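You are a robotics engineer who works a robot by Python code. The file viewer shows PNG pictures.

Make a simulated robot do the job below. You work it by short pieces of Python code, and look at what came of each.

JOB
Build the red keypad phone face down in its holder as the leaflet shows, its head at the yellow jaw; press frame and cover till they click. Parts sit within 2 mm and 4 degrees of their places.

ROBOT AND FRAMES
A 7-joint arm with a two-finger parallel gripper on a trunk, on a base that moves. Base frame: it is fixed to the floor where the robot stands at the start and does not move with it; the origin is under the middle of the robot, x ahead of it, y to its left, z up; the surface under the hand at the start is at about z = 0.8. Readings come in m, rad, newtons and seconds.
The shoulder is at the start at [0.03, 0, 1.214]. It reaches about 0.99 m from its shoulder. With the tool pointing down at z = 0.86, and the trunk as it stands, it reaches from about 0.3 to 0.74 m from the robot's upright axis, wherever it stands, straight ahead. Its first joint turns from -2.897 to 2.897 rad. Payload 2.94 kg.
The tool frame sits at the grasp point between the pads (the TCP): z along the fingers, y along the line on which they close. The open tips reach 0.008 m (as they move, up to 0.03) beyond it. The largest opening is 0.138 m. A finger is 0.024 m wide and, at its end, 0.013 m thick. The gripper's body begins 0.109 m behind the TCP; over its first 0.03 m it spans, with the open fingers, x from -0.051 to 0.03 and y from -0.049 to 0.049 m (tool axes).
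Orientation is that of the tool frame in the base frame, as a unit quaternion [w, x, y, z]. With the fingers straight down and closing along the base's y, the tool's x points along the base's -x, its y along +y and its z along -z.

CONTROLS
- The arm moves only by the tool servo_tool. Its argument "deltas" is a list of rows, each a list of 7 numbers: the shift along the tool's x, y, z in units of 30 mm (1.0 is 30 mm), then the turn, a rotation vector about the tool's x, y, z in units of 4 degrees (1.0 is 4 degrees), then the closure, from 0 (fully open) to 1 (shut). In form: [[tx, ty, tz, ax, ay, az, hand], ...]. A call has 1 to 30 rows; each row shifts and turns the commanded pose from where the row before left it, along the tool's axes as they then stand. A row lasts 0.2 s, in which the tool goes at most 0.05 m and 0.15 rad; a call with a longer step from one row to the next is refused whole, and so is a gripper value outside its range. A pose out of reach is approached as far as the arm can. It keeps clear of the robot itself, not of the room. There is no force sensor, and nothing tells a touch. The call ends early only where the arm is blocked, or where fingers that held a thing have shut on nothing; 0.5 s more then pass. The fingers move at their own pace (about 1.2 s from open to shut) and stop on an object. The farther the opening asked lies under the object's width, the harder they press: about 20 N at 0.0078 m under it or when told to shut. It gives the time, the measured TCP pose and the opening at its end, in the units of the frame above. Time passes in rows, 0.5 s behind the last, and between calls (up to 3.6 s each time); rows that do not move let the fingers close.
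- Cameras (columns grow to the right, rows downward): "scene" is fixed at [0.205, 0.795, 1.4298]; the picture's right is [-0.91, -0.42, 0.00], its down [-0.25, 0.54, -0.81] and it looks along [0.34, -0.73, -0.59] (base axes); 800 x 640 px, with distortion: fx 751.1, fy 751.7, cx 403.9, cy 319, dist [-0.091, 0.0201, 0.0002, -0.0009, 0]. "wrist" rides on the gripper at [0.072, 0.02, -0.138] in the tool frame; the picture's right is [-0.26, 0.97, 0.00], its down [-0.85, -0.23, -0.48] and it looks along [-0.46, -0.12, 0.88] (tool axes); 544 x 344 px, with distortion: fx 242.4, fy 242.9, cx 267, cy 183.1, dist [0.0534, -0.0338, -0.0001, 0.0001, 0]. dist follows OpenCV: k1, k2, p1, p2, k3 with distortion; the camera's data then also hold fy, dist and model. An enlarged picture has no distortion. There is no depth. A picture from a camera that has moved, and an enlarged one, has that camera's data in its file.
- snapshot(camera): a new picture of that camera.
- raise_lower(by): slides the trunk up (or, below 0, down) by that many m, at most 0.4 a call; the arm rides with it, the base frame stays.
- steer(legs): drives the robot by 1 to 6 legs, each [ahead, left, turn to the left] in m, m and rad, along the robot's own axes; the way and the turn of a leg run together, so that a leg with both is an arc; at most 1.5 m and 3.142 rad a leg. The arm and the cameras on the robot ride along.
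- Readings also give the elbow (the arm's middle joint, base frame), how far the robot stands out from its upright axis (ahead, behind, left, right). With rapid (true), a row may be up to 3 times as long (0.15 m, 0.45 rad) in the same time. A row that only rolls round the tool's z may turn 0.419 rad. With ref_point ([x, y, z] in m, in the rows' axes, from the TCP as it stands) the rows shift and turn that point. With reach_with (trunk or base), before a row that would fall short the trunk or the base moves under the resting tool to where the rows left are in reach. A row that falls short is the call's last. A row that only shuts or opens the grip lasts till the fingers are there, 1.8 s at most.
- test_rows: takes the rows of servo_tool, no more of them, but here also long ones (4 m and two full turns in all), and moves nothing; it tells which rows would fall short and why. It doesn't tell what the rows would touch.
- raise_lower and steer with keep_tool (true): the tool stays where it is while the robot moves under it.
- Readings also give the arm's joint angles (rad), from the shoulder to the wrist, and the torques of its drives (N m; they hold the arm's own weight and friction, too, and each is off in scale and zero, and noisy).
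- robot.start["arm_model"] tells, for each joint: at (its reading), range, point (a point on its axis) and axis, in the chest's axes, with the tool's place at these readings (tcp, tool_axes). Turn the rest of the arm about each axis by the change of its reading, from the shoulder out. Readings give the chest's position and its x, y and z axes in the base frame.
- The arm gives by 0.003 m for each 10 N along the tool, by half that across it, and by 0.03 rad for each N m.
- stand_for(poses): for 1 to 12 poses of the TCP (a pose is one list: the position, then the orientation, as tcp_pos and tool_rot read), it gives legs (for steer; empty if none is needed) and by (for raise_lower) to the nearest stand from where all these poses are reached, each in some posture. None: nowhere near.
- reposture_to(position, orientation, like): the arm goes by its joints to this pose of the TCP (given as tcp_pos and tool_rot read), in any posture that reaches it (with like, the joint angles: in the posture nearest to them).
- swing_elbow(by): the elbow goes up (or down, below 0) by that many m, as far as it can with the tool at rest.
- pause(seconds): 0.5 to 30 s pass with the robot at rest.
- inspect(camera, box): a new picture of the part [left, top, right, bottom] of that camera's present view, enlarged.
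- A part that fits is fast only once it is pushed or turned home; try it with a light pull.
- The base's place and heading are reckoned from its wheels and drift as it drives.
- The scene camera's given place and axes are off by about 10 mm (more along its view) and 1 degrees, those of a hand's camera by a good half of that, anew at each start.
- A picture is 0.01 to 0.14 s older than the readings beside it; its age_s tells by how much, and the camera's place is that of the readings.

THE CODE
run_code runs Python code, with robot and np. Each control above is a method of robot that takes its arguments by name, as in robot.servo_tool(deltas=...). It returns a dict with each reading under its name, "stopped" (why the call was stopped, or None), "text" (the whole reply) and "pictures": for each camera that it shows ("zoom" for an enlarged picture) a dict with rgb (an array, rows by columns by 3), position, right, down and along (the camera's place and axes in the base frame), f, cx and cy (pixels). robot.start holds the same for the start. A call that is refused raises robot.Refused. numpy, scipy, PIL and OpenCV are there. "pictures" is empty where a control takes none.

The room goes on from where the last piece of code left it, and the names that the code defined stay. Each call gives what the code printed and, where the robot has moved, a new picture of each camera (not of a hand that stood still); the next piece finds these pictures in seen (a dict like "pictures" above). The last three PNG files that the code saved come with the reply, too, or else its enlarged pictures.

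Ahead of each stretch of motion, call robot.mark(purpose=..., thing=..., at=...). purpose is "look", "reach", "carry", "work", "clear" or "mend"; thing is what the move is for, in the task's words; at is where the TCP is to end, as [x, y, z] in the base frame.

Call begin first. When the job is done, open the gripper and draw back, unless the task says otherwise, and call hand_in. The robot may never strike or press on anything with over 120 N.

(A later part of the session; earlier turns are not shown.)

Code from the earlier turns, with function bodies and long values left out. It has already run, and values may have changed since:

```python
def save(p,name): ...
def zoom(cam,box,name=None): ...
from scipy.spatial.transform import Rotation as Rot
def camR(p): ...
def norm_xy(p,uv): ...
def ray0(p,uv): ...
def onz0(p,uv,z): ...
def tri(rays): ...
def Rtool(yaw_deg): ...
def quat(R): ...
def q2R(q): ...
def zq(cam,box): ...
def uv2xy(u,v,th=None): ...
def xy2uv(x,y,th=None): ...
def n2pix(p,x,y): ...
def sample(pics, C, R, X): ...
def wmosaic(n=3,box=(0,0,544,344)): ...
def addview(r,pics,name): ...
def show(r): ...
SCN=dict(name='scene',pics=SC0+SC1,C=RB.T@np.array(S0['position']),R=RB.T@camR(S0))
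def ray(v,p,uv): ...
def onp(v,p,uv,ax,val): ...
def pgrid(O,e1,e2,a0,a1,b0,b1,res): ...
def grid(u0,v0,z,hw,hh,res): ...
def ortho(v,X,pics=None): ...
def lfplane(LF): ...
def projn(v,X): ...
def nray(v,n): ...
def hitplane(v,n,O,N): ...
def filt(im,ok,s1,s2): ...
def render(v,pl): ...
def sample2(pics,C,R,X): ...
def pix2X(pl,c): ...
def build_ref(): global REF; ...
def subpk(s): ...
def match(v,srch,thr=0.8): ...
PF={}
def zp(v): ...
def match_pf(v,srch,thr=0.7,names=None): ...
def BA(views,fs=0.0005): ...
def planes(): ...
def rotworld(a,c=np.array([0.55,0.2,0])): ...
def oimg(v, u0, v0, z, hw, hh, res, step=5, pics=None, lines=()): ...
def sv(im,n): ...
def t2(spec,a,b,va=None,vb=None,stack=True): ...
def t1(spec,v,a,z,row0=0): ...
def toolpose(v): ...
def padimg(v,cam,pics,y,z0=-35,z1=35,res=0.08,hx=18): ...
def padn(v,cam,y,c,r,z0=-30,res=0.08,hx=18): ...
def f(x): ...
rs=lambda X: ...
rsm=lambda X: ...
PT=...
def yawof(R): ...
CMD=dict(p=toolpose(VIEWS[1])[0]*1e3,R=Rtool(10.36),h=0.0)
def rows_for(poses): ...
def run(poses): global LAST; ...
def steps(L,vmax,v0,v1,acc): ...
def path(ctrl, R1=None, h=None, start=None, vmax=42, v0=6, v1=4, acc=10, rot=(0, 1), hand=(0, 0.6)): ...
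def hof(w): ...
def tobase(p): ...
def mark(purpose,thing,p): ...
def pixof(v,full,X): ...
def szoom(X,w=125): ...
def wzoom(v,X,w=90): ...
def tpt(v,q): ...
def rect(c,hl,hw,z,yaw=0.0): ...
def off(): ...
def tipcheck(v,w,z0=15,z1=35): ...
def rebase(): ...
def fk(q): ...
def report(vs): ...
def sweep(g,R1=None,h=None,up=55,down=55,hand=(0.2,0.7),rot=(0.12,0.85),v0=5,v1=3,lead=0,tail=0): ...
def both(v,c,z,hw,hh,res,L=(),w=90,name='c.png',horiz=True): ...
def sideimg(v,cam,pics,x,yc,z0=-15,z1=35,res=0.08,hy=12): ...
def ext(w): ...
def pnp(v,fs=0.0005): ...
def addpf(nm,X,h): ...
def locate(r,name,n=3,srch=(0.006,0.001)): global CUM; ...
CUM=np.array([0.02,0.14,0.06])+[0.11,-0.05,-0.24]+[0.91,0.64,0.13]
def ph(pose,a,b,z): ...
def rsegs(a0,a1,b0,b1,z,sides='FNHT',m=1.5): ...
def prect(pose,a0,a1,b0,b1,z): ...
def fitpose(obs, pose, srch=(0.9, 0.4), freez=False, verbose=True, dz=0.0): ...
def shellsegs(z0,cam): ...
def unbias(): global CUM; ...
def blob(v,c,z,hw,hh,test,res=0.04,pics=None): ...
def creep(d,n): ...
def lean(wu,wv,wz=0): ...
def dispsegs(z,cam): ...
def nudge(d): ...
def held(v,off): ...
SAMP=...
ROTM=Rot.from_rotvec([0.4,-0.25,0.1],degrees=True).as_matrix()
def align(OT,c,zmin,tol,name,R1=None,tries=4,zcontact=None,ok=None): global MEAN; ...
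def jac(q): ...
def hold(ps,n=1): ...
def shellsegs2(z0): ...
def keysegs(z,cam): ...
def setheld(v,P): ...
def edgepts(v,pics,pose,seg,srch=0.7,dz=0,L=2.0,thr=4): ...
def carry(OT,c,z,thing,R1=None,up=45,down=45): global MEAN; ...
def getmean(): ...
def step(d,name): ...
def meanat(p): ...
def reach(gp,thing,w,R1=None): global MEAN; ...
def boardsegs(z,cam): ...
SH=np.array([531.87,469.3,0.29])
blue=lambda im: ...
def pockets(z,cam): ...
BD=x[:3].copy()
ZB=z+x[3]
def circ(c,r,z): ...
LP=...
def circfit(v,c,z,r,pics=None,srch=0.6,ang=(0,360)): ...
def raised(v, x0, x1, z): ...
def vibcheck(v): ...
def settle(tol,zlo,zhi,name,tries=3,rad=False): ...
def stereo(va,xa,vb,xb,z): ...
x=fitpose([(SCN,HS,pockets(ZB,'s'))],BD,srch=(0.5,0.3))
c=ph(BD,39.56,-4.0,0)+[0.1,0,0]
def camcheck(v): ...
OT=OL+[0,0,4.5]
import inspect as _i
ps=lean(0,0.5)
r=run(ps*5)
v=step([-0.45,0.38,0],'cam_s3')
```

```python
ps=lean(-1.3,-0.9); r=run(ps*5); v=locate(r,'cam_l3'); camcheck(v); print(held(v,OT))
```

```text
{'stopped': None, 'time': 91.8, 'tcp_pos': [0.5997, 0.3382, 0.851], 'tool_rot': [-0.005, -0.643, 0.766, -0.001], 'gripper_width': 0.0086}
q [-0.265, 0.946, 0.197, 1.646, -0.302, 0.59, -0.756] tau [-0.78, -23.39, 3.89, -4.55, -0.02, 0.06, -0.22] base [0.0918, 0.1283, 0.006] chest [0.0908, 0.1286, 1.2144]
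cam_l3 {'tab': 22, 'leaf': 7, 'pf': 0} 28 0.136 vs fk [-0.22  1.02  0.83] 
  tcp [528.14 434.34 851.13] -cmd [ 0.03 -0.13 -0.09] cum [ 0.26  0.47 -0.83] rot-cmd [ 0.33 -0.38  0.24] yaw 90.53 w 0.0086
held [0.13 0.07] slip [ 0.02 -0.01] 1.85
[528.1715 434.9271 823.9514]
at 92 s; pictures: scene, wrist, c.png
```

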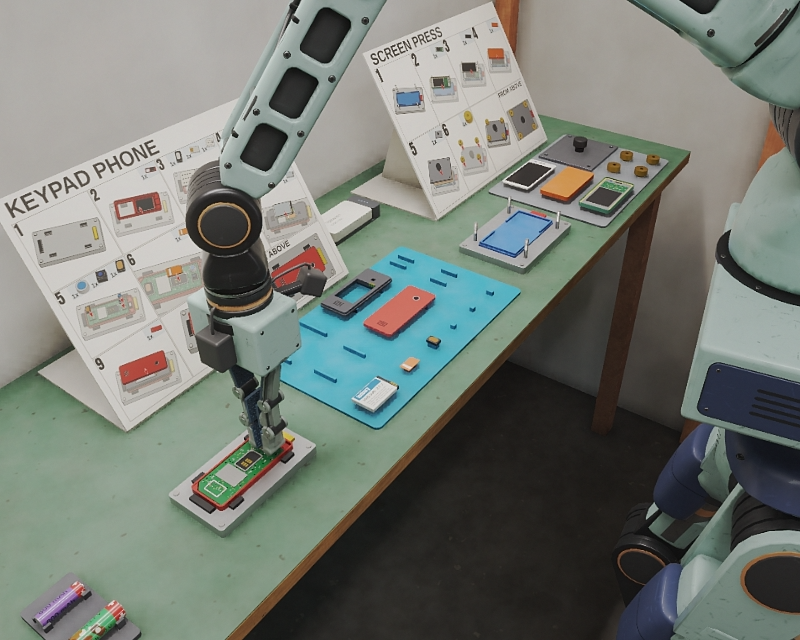

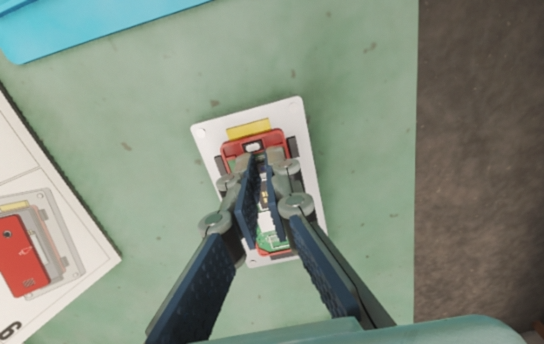

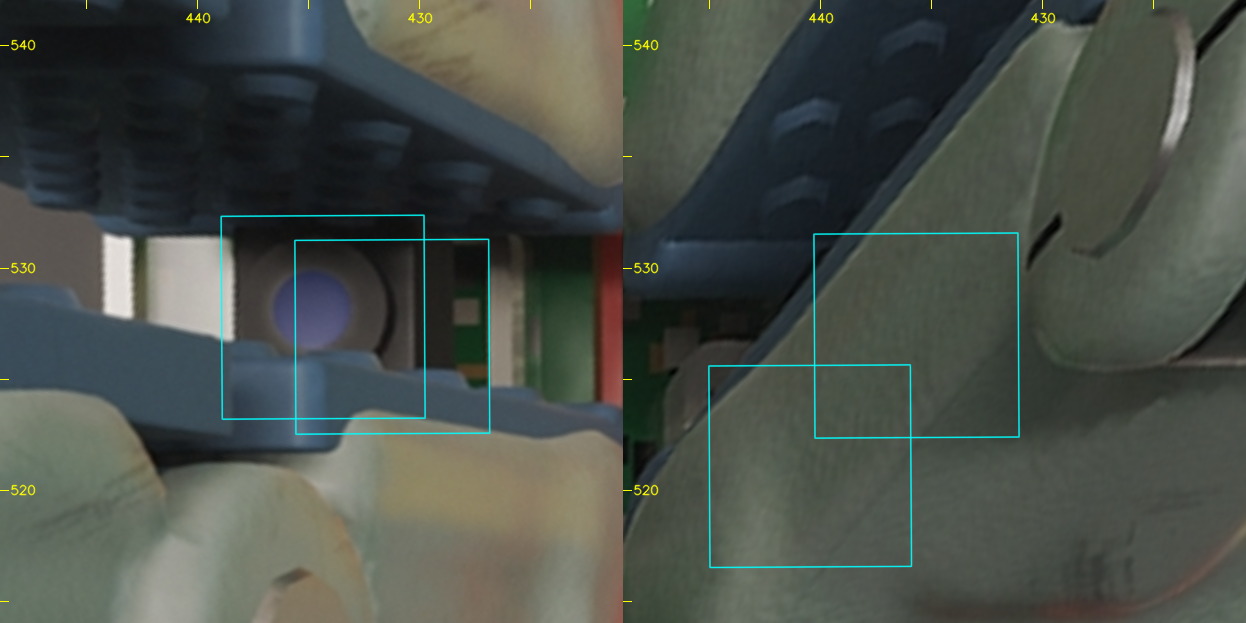

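```python
mark('clear','camera module',CMD['p'])
r=run([(CMD['p'],CMD['R'],hof(15))]*2); v=locate(r,'cam_rel')
z=ZB+4.4+1.25
both(v,c,z,14,14,0.045,[prect(BD,34.94,44.14,-8.6,0.6,z-1.25),prect(BD,34.94,44.14,-8.6,0.6,ZB+1.55)])
x=circfit(v,np.r_[c[:2],z],z,1.8,ang=(-180,180)); print(x, x[:2]-ph(BD,39.56,-4.0)[:2])
```

```text
{'stopped': None, 'time': 92.6, 'tcp_pos': [0.5997, 0.3382, 0.8509], 'tool_rot': [-0.005, -0.643, 0.766, -0.001], 'gripper_width': 0.0146}
q [-0.265, 0.946, 0.199, 1.646, -0.302, 0.59, -0.756] tau [-0.56, -23.28, 3.69, -4.62, -0.05, -0.01, -0.16] base [0.0918, 0.1283, 0.006] chest [0.0908, 0.1286, 1.2144]
cam_rel {'tab': 22, 'leaf': 7, 'pf': 0} 28 0.176 vs fk [ 0.58 -0.95 -0.12] 
  tcp [528.12 434.42 851.13] -cmd [-0.02  0.08  0.  ] cum [ 0.24  0.56 -0.83] rot-cmd [ 0.34 -0.38  0.24] yaw 90.53 w 0.0146
Traceback (most recent call last):
  File "code87", line 5, in <module>
    x=circfit(v,np.r_[c[:2],z],z,1.8,ang=(-180,180)); print(x, x[:2]-ph(BD,39.56,-4.0)[:2])
                                                                     ~~^^^^^^^^^^^^^^^
TypeError: ph() missing 1 required positional argument: 'z'
at 93 s; pictures: scene, wrist, c.png
```

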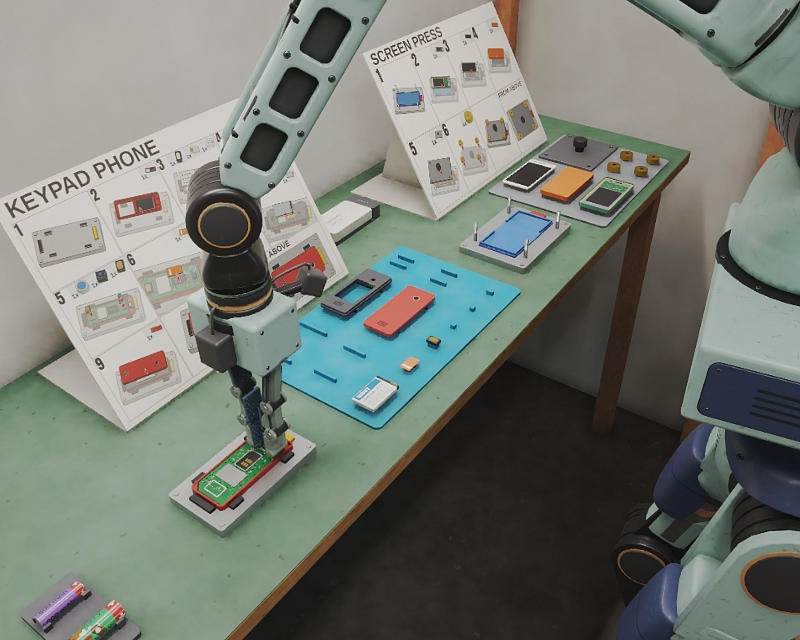

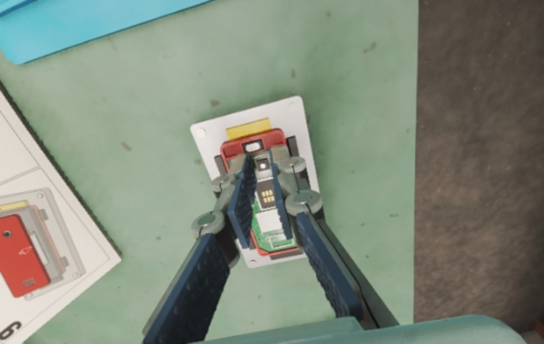

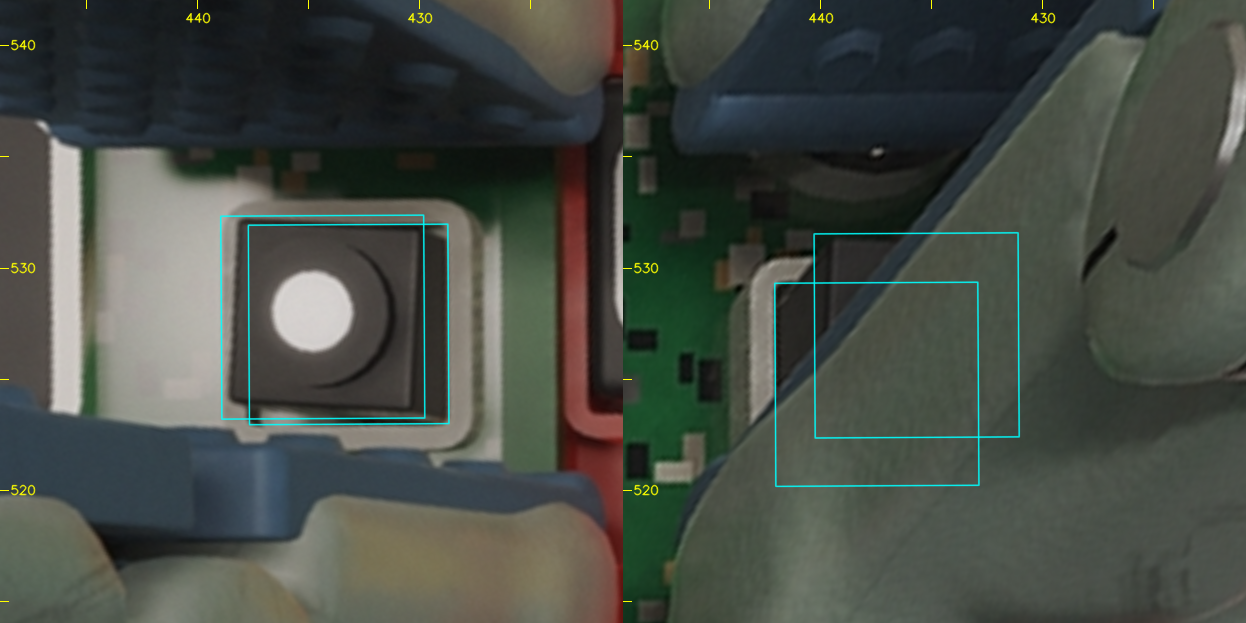

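```python
print(x, x[:2]-ph(BD,39.56,-4.0,0)[:2])
cp=ph(BD,39.56,-4.0,ZB+4.4)
wz=[wzoom(v,cp,60)]
sv(oimg(v,cp[0],cp[1],ZB+4.4,8,8,0.016,lines=[],pics=wz),'c.png')
```

```text
[528.0501 434.8158   1.809 ] [ 0.1115 -0.04  ]
at 93 s; pictures: c.png
```

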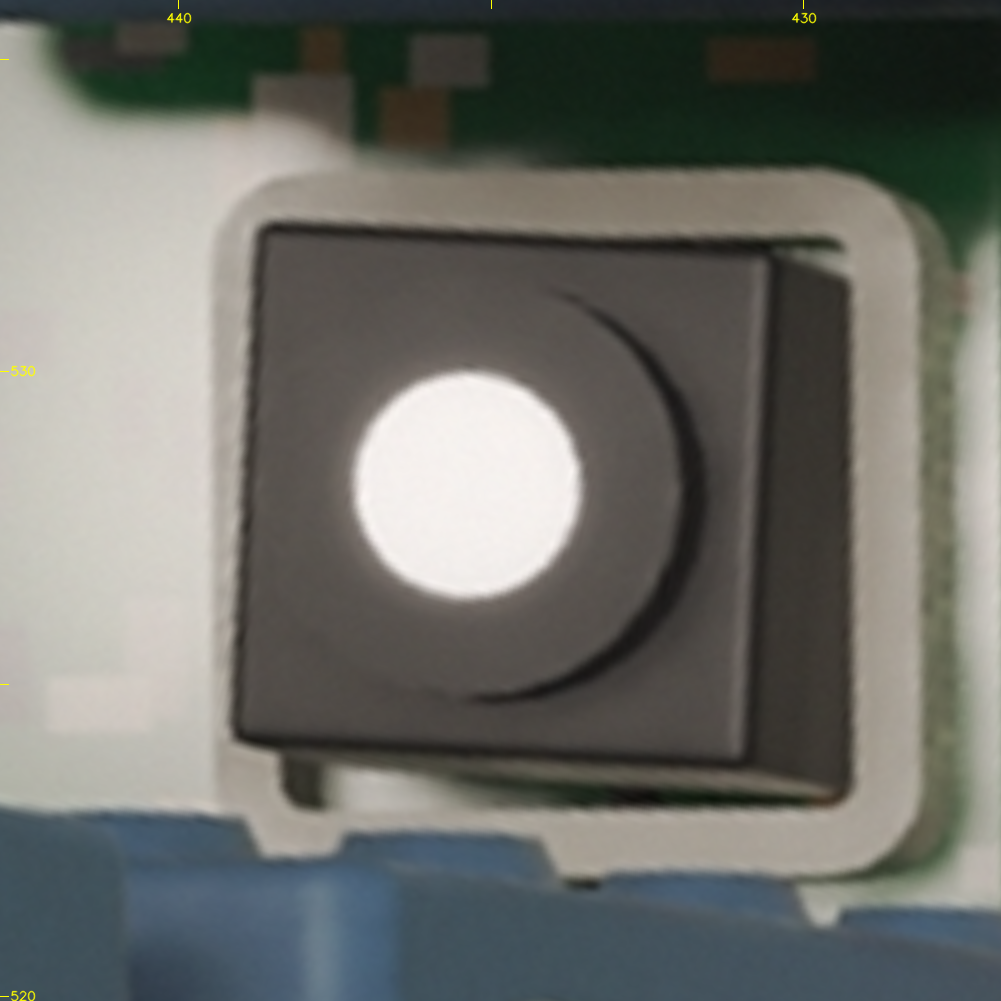

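```python
cp=ph(BD,39.56,-4.0,ZB+4.4)
fitpose([(v,wz,rsegs(-4.1,4.1,-4.1,4.1,ZB+4.4,'FNHT',0.6))],np.r_[cp[:2]+[0.1,0],-2.7],srch=(0.3,0.15))
print(PT['spk'],PT['sim'],ROTM,np.degrees(Rot.from_matrix(ROTM).as_rotvec()))
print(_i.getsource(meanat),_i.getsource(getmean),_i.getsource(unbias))
gp=np.array([487.27,160.23,841.9])
r=reach(gp,'speaker',27,R1=Rtool(90.0)); v=locate(r,'spk0')
HS=[szoom(PT['holder'],130)]
both(v,PT['spk'],816.25,20,20,0.065,[rect(PT['spk'],6,9,816.25,0)])
sv(oimg(SCN,SH[0],SH[1],ZB+1.55,62,30,0.1,lines=LP,pics=HS),'h.png')
```

```text
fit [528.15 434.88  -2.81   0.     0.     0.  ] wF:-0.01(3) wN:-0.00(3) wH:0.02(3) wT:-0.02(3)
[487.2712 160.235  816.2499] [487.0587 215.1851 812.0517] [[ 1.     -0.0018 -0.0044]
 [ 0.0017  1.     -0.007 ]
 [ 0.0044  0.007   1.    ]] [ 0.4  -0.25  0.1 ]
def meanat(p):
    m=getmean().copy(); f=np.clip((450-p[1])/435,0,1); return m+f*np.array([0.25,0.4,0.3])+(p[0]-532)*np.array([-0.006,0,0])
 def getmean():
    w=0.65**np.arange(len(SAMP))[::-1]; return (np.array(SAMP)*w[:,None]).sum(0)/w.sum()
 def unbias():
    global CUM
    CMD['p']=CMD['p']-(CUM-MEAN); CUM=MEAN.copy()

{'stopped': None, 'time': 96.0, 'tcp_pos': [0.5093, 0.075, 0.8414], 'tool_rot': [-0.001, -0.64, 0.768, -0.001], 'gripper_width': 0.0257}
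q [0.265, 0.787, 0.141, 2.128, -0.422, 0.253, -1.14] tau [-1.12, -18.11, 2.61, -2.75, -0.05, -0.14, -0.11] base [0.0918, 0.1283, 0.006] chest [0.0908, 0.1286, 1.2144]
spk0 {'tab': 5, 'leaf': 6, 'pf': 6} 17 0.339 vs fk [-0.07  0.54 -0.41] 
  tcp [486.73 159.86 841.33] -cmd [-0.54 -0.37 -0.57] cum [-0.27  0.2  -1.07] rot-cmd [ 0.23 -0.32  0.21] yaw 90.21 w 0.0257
at 96 s; pictures: scene, wrist, c.png, h.png
```

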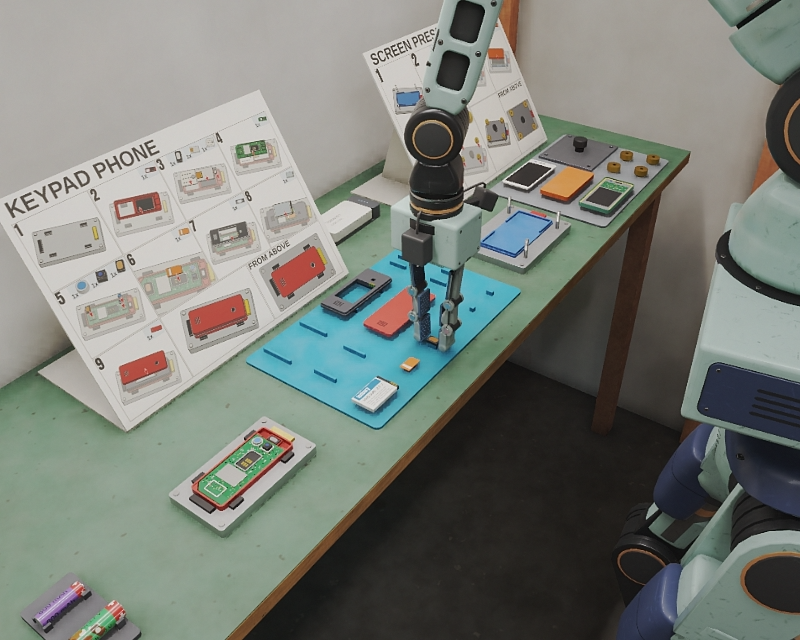

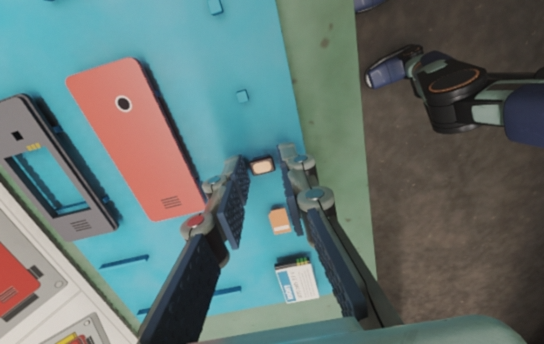

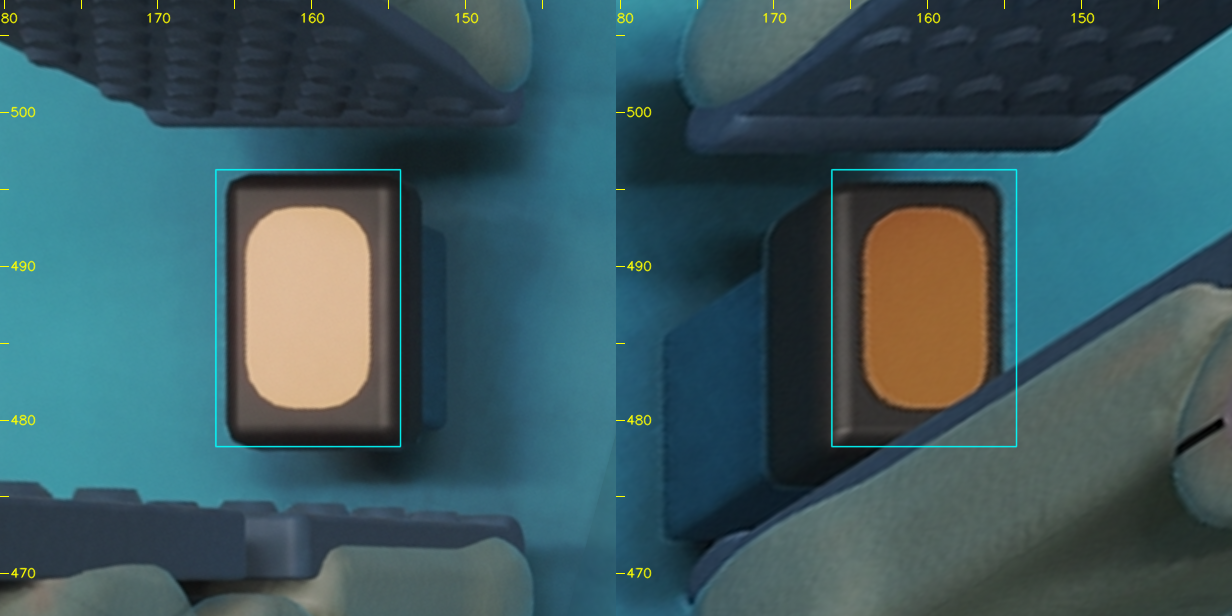

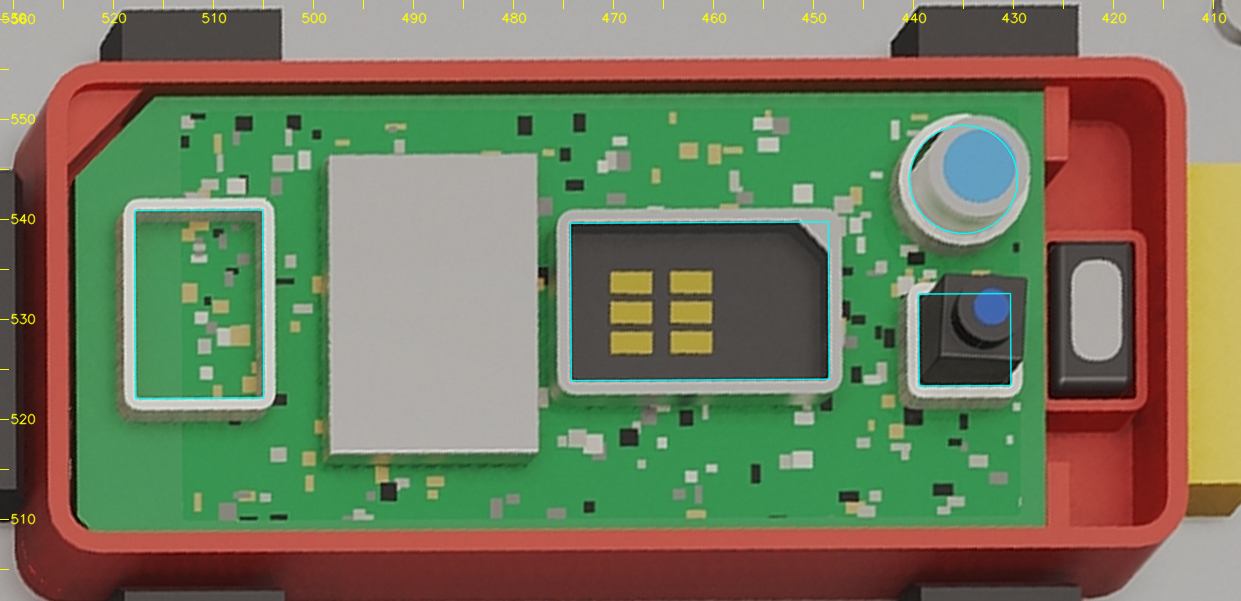

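```python
def spksegs(z): return rsegs(-4.02,4.02,-6.55,6.55,z,'HT',3.5)+rsegs(-4.02,4.02,-6.55,6.55,z,'FN',3.0)
x0=fitpose([(v,v['pics'],spksegs(816.25)),(SCN,v['s'],spksegs(816.25))],np.r_[PT['spk'][:2],0],srch=(0.6,0.3),freez=1)
x0w=fitpose([(v,v['pics'],spksegs(816.25))],np.r_[PT['spk'][:2],0],srch=(0.6,0.3))
print(PF.keys())
r=run([(CMD['p'],CMD['R'],hof(13))]*2); v=locate(r,'spk1')
both(v,PT['spk'],816.25,20,20,0.065,[rect(PT['spk'],6,9,816.25,0)])
x1=fitpose([(v,v['pics'],spksegs(816.25)),(SCN,v['s'],spksegs(816.25))],np.r_[PT['spk'][:2]-[0.4,0],0],srch=(0.6,0.3),freez=1)
x1w=fitpose([(v,v['pics'],spksegs(816.25))],np.r_[PT['spk'][:2]-[0.4,0],0],srch=(0.6,0.3))
```

```text
fit [487.26 160.22   0.13   0.07   0.     0.  ] wH:0.01(3) wT:-0.02(3) wF:0.00(1) wN:0.04(1) sH:-0.01(3) sT:0.01(3) sF:-0.06(1) sN:0.01(1)
fit [487.29 160.25   0.09   0.     0.     0.  ] wH:0.02(3) wT:-0.02(3) wF:-0.02(1) wN:0.02(1)
dict_keys(['clens', 'cgrille', 'b2', 'b3', 'fgrille', 'fhole'])
{'stopped': None, 'time': 96.8, 'tcp_pos': [0.5092, 0.075, 0.8414], 'tool_rot': [-0.002, -0.64, 0.768, -0.001], 'gripper_width': 0.018}
q [0.265, 0.787, 0.141, 2.128, -0.422, 0.253, -1.14] tau [-0.69, -18.61, 3.16, -3.02, -0.07, -0.05, -0.23] base [0.0918, 0.1283, 0.006] chest [0.0908, 0.1286, 1.2144]
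spk1 {'tab': 4, 'leaf': 6, 'pf': 6} 16 0.283 vs fk [-0.17  0.07 -0.08] 
  tcp [486.55 159.93 841.25] -cmd [-0.17  0.07 -0.08] cum [-0.44  0.26 -1.16] rot-cmd [ 0.21 -0.31  0.2 ] yaw 90.2 w 0.018
fit [486.56 160.22   0.29   0.35   0.     0.  ] wH:0.01(3) wT:-0.02(3) wF:0.00(1) wN:0.08(1) sH:-0.03(2) sT:0.03(3) sF:-0.11(1)
fit [486.64 160.37  -0.44   0.     0.     0.  ] wH:0.03(3) wT:-0.02(3) wF:-0.02(1) wN:0.02(1)
at 97 s; pictures: scene, wrist, c.png
```

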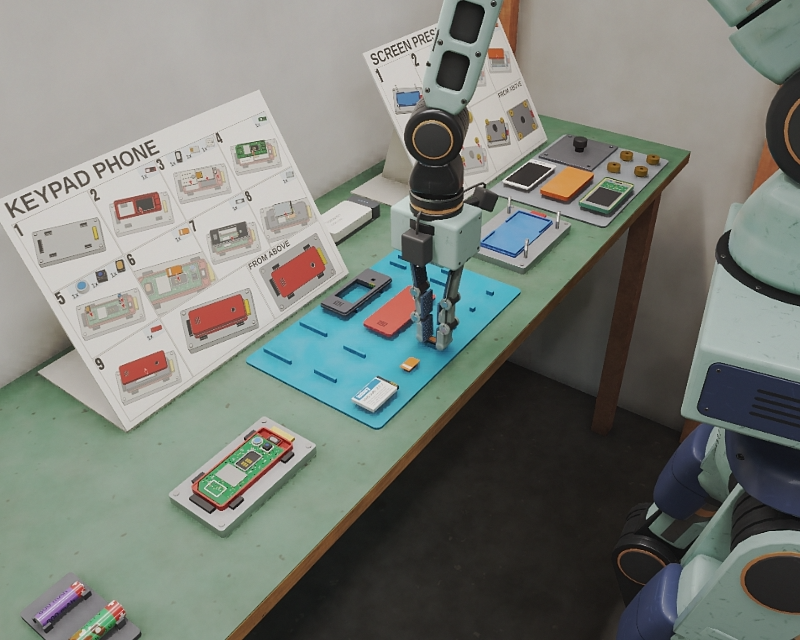

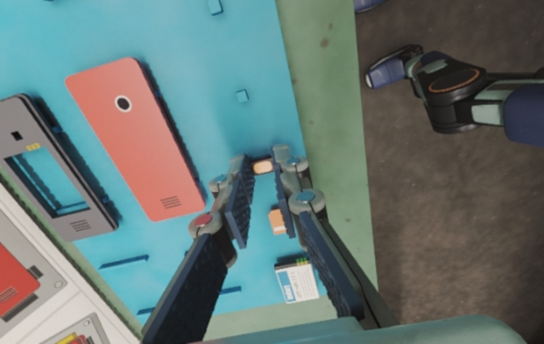

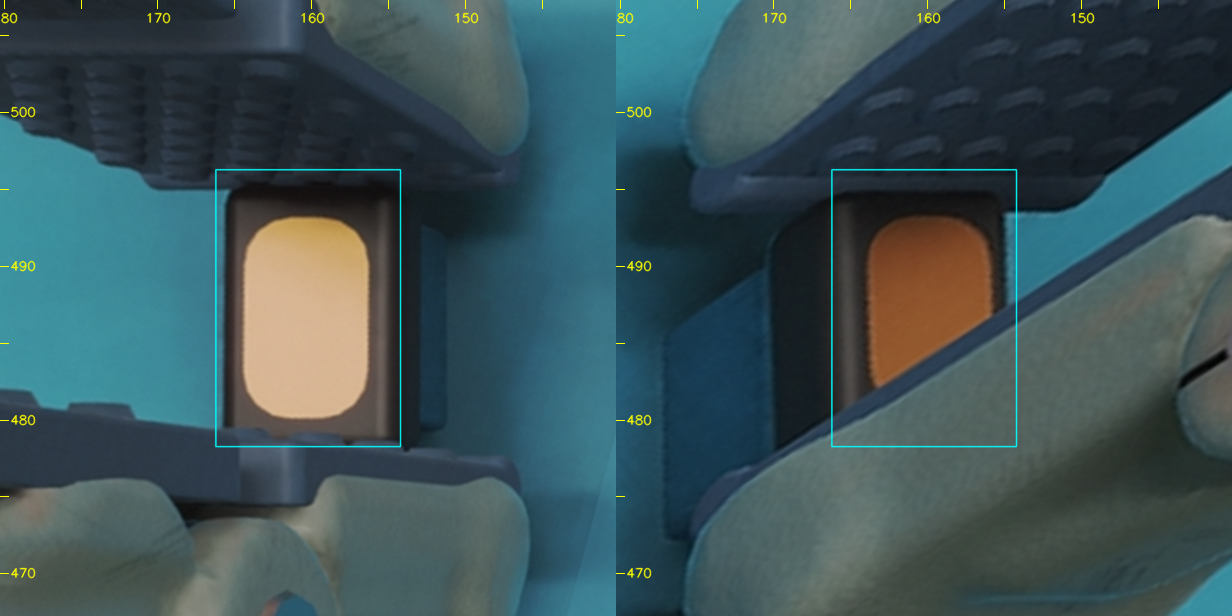

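```python
OL=setheld(v,np.r_[486.59,160.22,816.58]); OT=OL+[0,0,3.5]; print(OL)
c=ph(BD,-36.99,-0.02,0)+[0.05,0,0]
r=carry(OT,c,850.5,'speaker',R1=Rtool(90.1)); v=locate(r,'spk2'); SAMP.append(CUM.copy())
def spkcheck(v):
    P=held(v,OL); z=P[2]
    both(v,c,z,18,18,0.058,[prect(BD,-43.39,-30.59,-9.42,9.38,z),prect(BD,-43.39,-30.59,-9.42,9.38,ZB+1.55)])
    x=fitpose([(v,v['pics'],spksegs(z)),(SCN,v['s'],spksegs(z))],np.r_[P[:2],0.3],srch=(0.6,0.3),freez=1)
    print('held',(held(v,OT)[:2]-c[:2]).round(2),'slip',(x[:2]-P[:2]).round(2),'bottom',(z-5).round(2))
spkcheck(v)
```

```text
[-0.2064  0.0986 24.6662]
{'stopped': None, 'time': 100.3, 'tcp_pos': [0.6163, 0.4119, 0.8492], 'tool_rot': [0.001, -0.64, 0.768, 0.002], 'gripper_width': 0.018}
q [-0.387, 1.03, 0.192, 1.447, -0.255, 0.686, -0.7] tau [-0.61, -25.63, 3.67, -5.09, -0.06, 0.04, -0.23] base [0.0918, 0.1283, 0.006] chest [0.0908, 0.1286, 1.2146]
spk2 {'tab': 16, 'leaf': 0, 'pf': 0} 16 0.165 vs fk [-0.13  0.16  0.63] 
  tcp [530.81 511.06 850.38] -cmd [-0.72  0.03 -0.12] cum [-0.88  0.33 -0.82] rot-cmd [ 0.6  -0.29  0.04] yaw 90.14 w 0.018
fit [530.79 511.53  -0.39  -0.03   0.     0.  ] wH:0.02(3) wT:-0.04(3) wF:0.00(1) wN:0.08(1) sT:0.09(2) sF:-0.11(1)
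held [-0.7   0.13] slip [-0.04  0.01] bottom 820.72
at 100 s; pictures: scene, wrist, c.png
```

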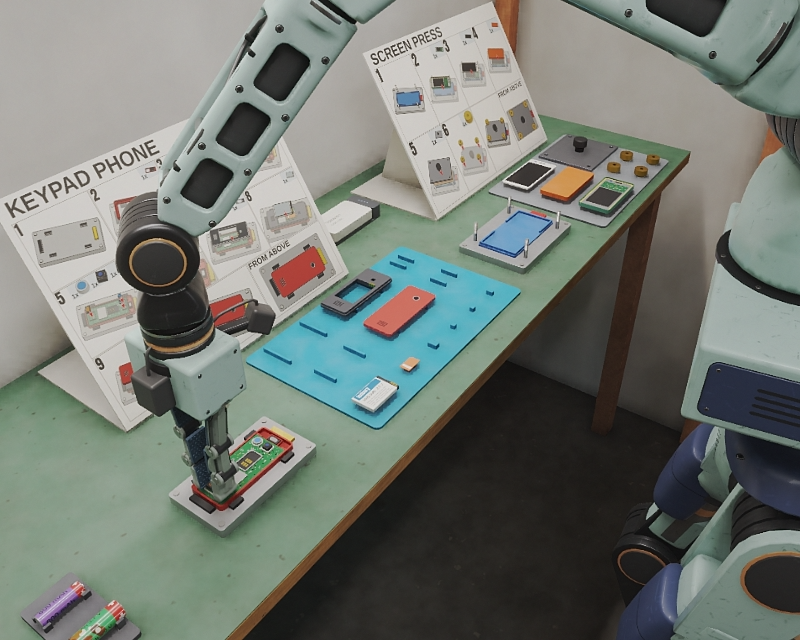

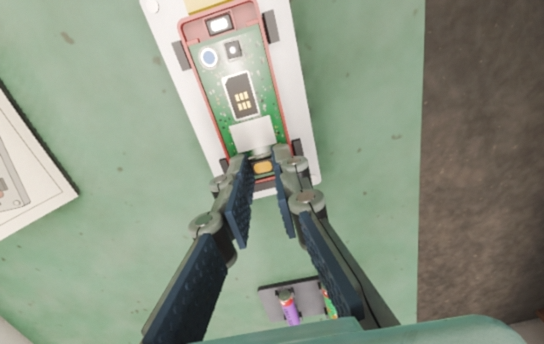

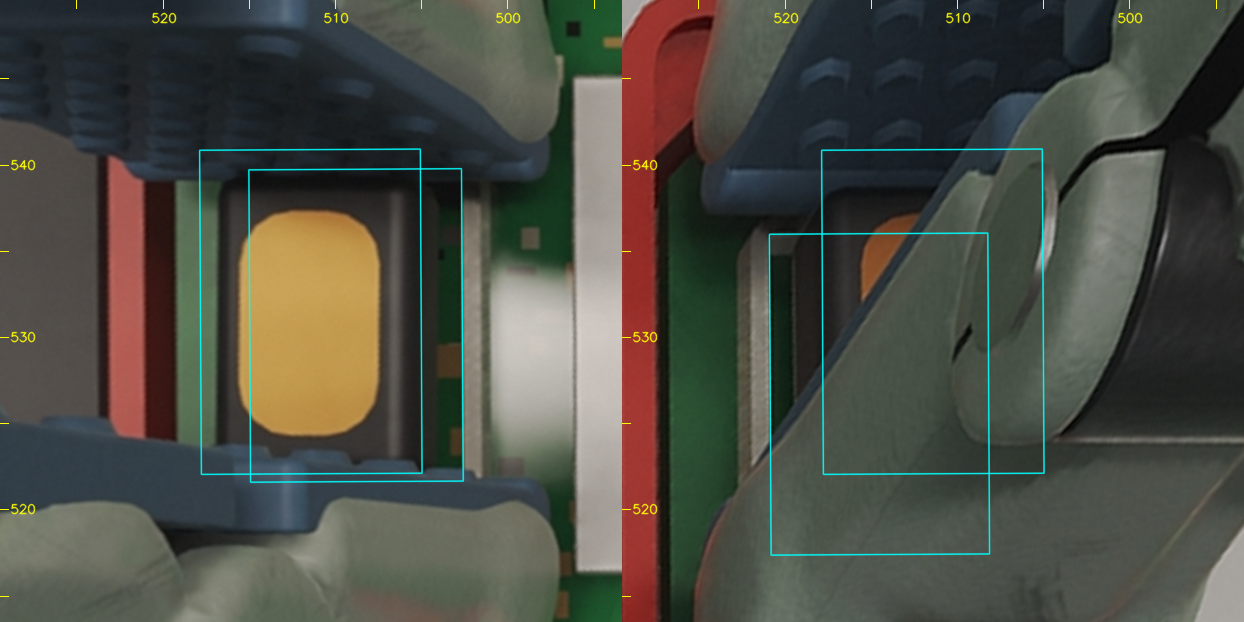

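```python
ps=lean(-0.3,-1.35); r=run(ps*5); v=locate(r,'spk3'); spkcheck(v)
wz=[wzoom(v,ph(BD,10,0,ZB),140)]
fitpose([(v,v['pics']+wz,rsegs(0.17,25.97,-7.87,7.87,ZB+1.55,'FNHT',4)+rsegs(-23.95,-3.05,-15,15,ZB+1.45,'FNH',3)+rsegs(-23.95,-3.05,-6,6,ZB+1.45,'T',0)+rsegs(-43.39,-30.59,-7,7,ZB+1.55,'H',0))],BD,srch=(0.5,0.3))
```

```text
{'stopped': None, 'time': 101.4, 'tcp_pos': [0.6158, 0.4133, 0.8503], 'tool_rot': [0.006, -0.64, 0.768, -0.011], 'gripper_width': 0.018}
q [-0.412, 1.023, 0.171, 1.457, -0.267, 0.67, -0.674] tau [-0.35, -24.86, 3.53, -5.31, -0.07, -0.05, -0.21] base [0.0918, 0.1283, 0.006] chest [0.0908, 0.1285, 1.2146]
spk3 {'tab': 16, 'leaf': 0, 'pf': 0} 16 0.099 vs fk [ 0.26 -0.75 -0.35] 
  tcp [531.64 511.51 850.43] -cmd [0.83 0.46 0.05] cum [-0.05  0.79 -0.77] rot-cmd [ 0.36 -0.3   0.03] yaw 90.13 w 0.018
fit [532.26 511.78  -0.09  -0.1    0.     0.  ] wH:0.01(3) wT:-0.02(3) wF:0.00(1) wN:0.03(1) sT:0.02(1) sF:-0.04(1)
held [0.8  0.32] slip [0.01 0.03] bottom 820.77
fit [531.76 474.44   0.3    0.     0.     0.  ] wF:0.06(8) wN:-0.05(8) wH:0.02(3) wT:-0.05(3) wF:-0.13(7) wN:0.07(7) wH:-0.02(12) wT:0.13(5) wH:0.05(6)
at 101 s; pictures: scene, wrist, c.png
```

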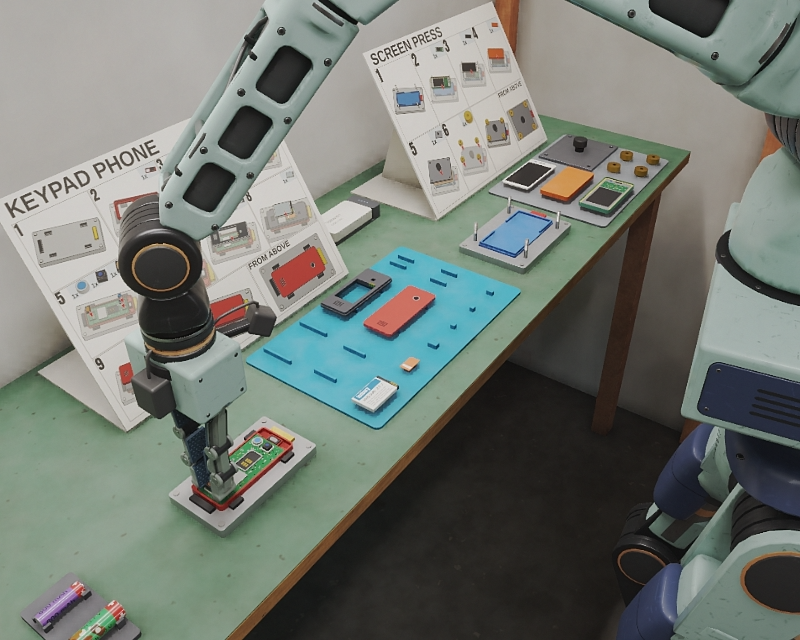

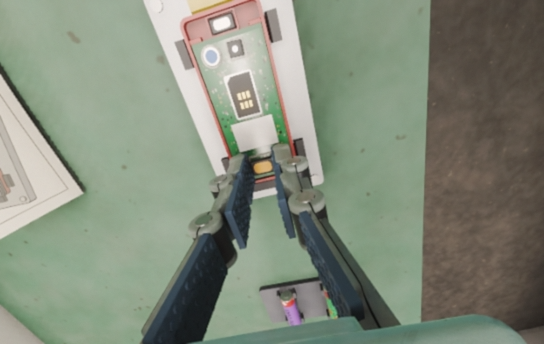

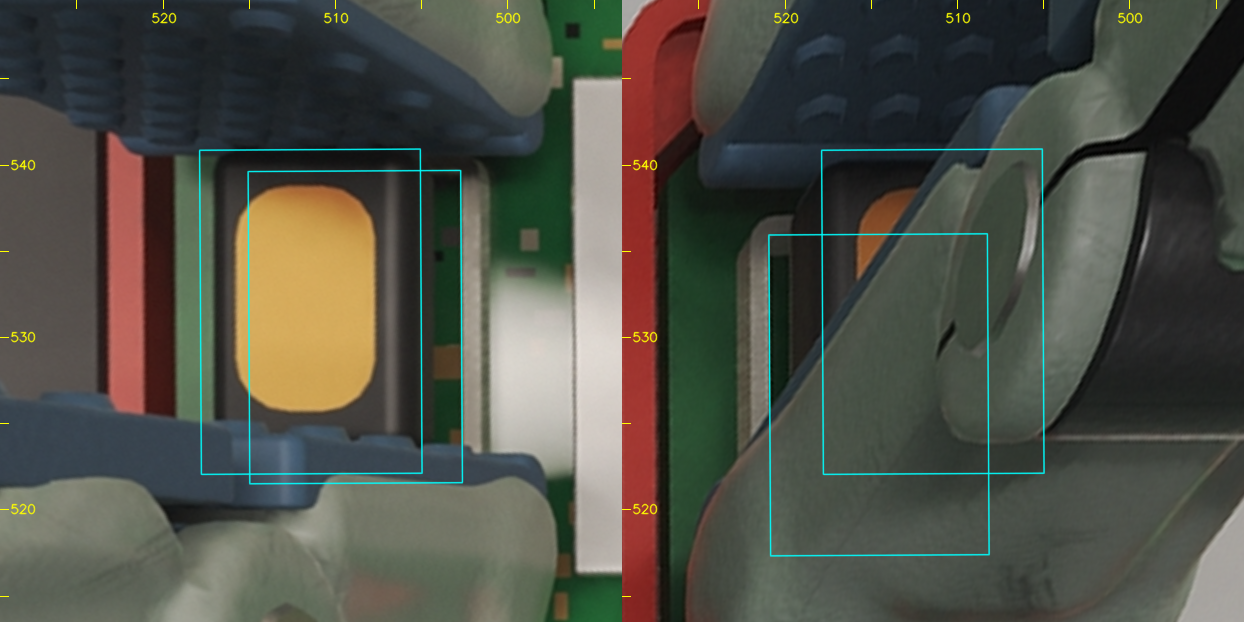

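```python
v=step([-0.68,-0.38,-0.1],'spk4'); spkcheck(v)
```

```text
{'stopped': None, 'time': 102.3, 'tcp_pos': [0.6162, 0.4132, 0.8488], 'tool_rot': [0.006, -0.64, 0.768, -0.011], 'gripper_width': 0.018}
q [-0.412, 1.021, 0.171, 1.463, -0.267, 0.667, -0.674] tau [-0.86, -24.75, 3.88, -5.07, -0.08, -0.1, -0.18] base [0.0918, 0.1283, 0.006] chest [0.0908, 0.1286, 1.2146]
spk4 {'tab': 16, 'leaf': 0, 'pf': 0} 16 0.182 vs fk [0.65 0.22 0.36] 
  tcp [530.84 510.95 850.47] -cmd [-0.12 -0.18  0.14] cum [-0.17  0.61 -0.63] rot-cmd [ 0.35 -0.3   0.03] yaw 90.13 w 0.018
held [-0.   -0.24] z 850.47
fit [531.47 511.24  -0.23  -0.11   0.     0.  ] wH:0.01(3) wT:-0.03(3) wF:0.01(1) wN:0.05(1) sT:0.04(1) sF:-0.08(1)
held [-0.   -0.24] slip [0.03 0.06] bottom 820.81
at 102 s; pictures: scene, wrist, c.png
```

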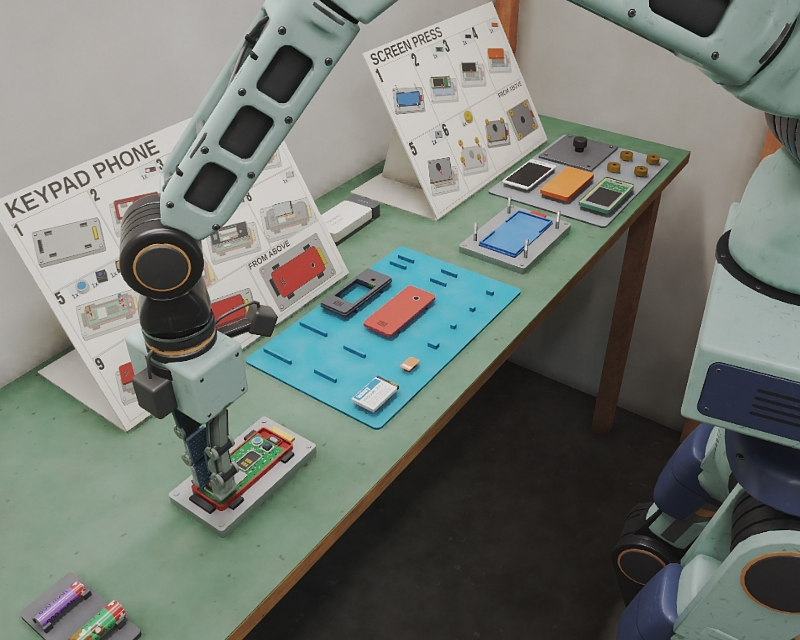

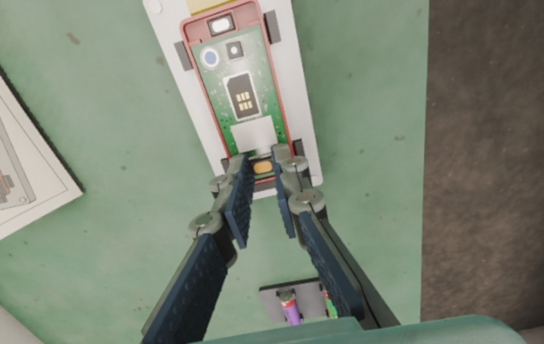

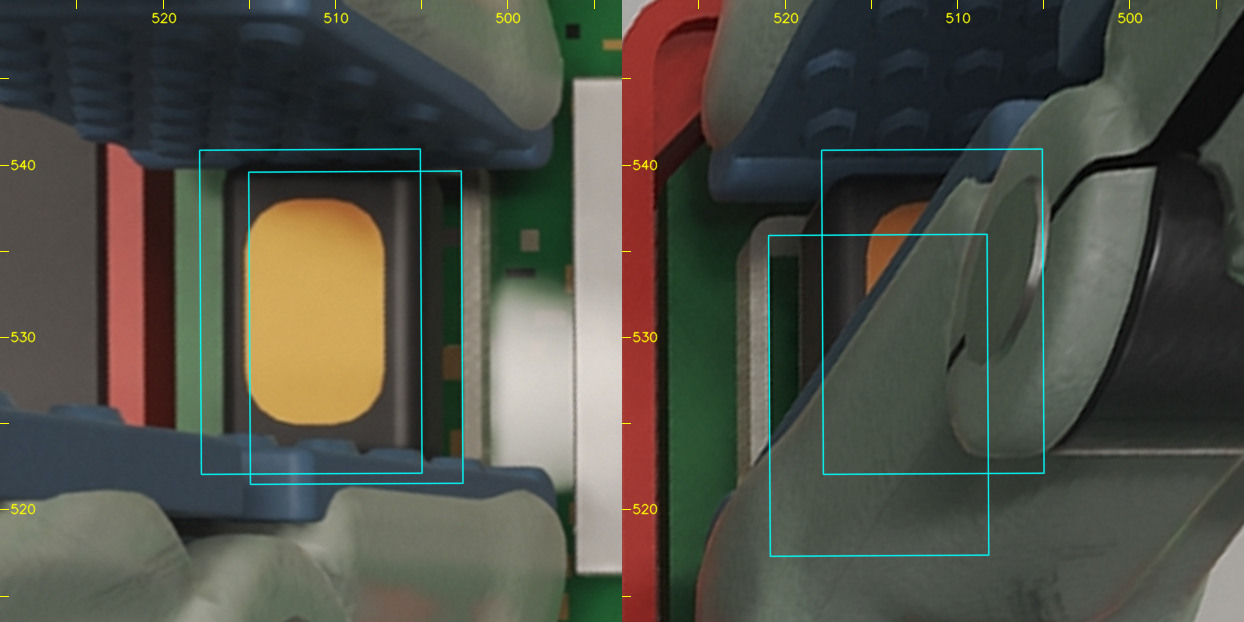

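```python
mark('clear','speaker',CMD['p'])
r=run([(CMD['p'],CMD['R'],hof(24))]*2); v=locate(r,'spk_rel')
z=ZB+5.0
both(v,c,z,18,18,0.058,[prect(BD,-43.39,-30.59,-9.42,9.38,z),prect(BD,-43.39,-30.59,-9.42,9.38,ZB+1.55)])
x=fitpose([(v,v['pics'],spksegs(z)),(SCN,v['s'],spksegs(z))],np.r_[c[:2],0.3],srch=(0.6,0.3),freez=1); print(x[:2]-c[:2])
```

```text
{'stopped': None, 'time': 103.1, 'tcp_pos': [0.6161, 0.4132, 0.8483], 'tool_rot': [0.006, -0.64, 0.768, -0.011], 'gripper_width': 0.024}
q [-0.412, 1.023, 0.169, 1.461, -0.267, 0.667, -0.674] tau [-0.85, -25.58, 3.6, -5.16, -0.1, -0.03, -0.2] base [0.0918, 0.1283, 0.006] chest [0.0908, 0.1286, 1.2146]
spk_rel {'tab': 16, 'leaf': 0, 'pf': 0} 16 0.199 vs fk [-1.06  0.75  0.22] 
  tcp [530.77 510.94 849.94] -cmd [-0.07 -0.02 -0.53] cum [-0.24  0.59 -1.16] rot-cmd [ 0.34 -0.31  0.02] yaw 90.11 w 0.024
fit [531.46 511.19  -0.     0.06   0.     0.  ] wH:0.01(3) wT:-0.03(3) wF:0.02(1) wN:0.05(1) sT:0.02(3) sF:-0.12(1)
[-0.0937 -0.2381]
at 103 s; pictures: scene, wrist, c.png
```

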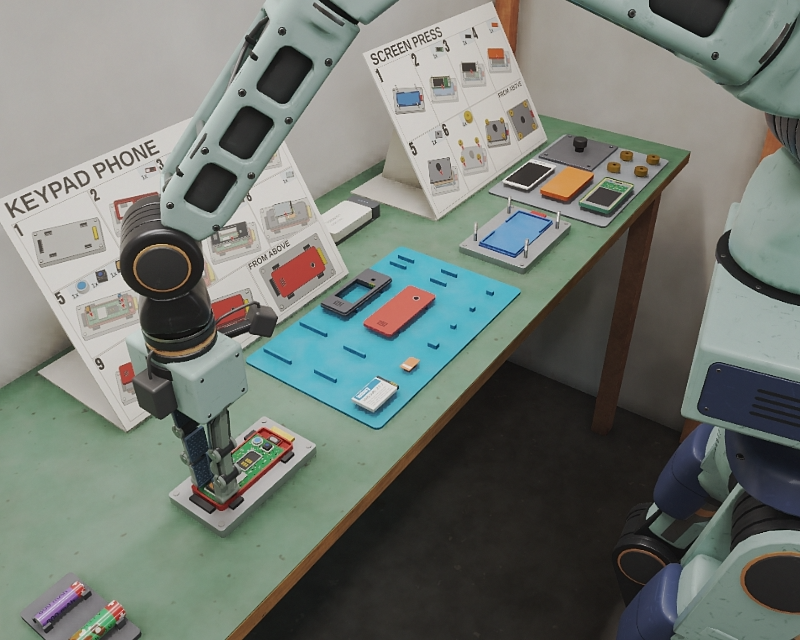

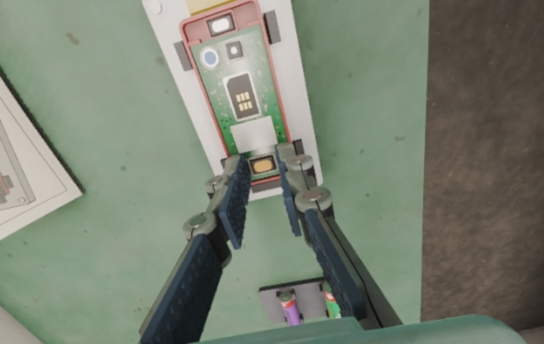

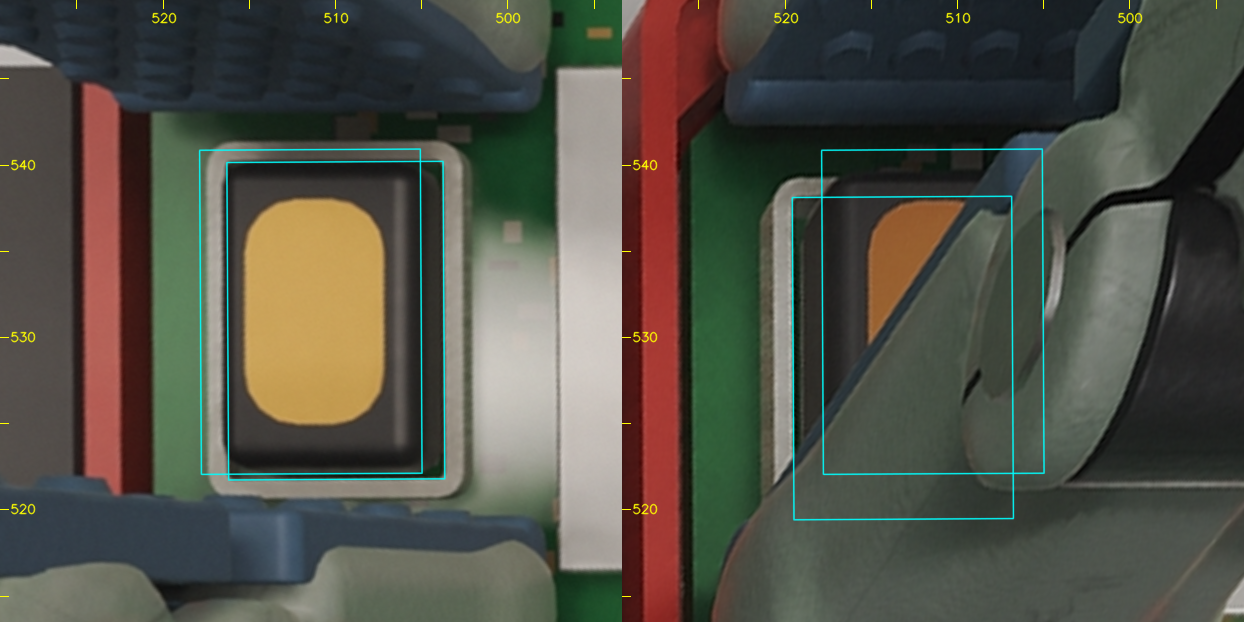

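```python
s=[szoom(PT['sim'],100)]
a=oimg(SCN,PT['sim'][0],PT['sim'][1],812.05,22,16,0.04,lines=[rect(PT['sim'],12.5,7.5,812.05,0)],pics=s)
sv(a,'c.png')
xs=fitpose([(SCN,s,rsegs(-12.5,12.5,-7.5,7.5,812.05,'FNHT',4))],np.r_[PT['sim'][:2],0],srch=(0.5,0.3))
print([ (w,round(ext(w),2)) for w in (8.5,12,15,18,21,24,30,34,40,49,58)])
```

```text
fit [487.12 215.18   0.07   0.     0.     0.  ] sF:0.07(8) sN:-0.07(8) sH:0.08(3) sT:-0.08(3)
[(8.5, np.float64(27.21)), (12, np.float64(27.6)), (15, np.float64(27.9)), (18, np.float64(28.16)), (21, np.float64(28.38)), (24, np.float64(28.57)), (30, np.float64(28.85)), (34, np.float64(28.95)), (40, np.float64(29.0)), (49, np.float64(28.81)), (58, np.float64(28.31))]
at 103 s; pictures: c.png
```

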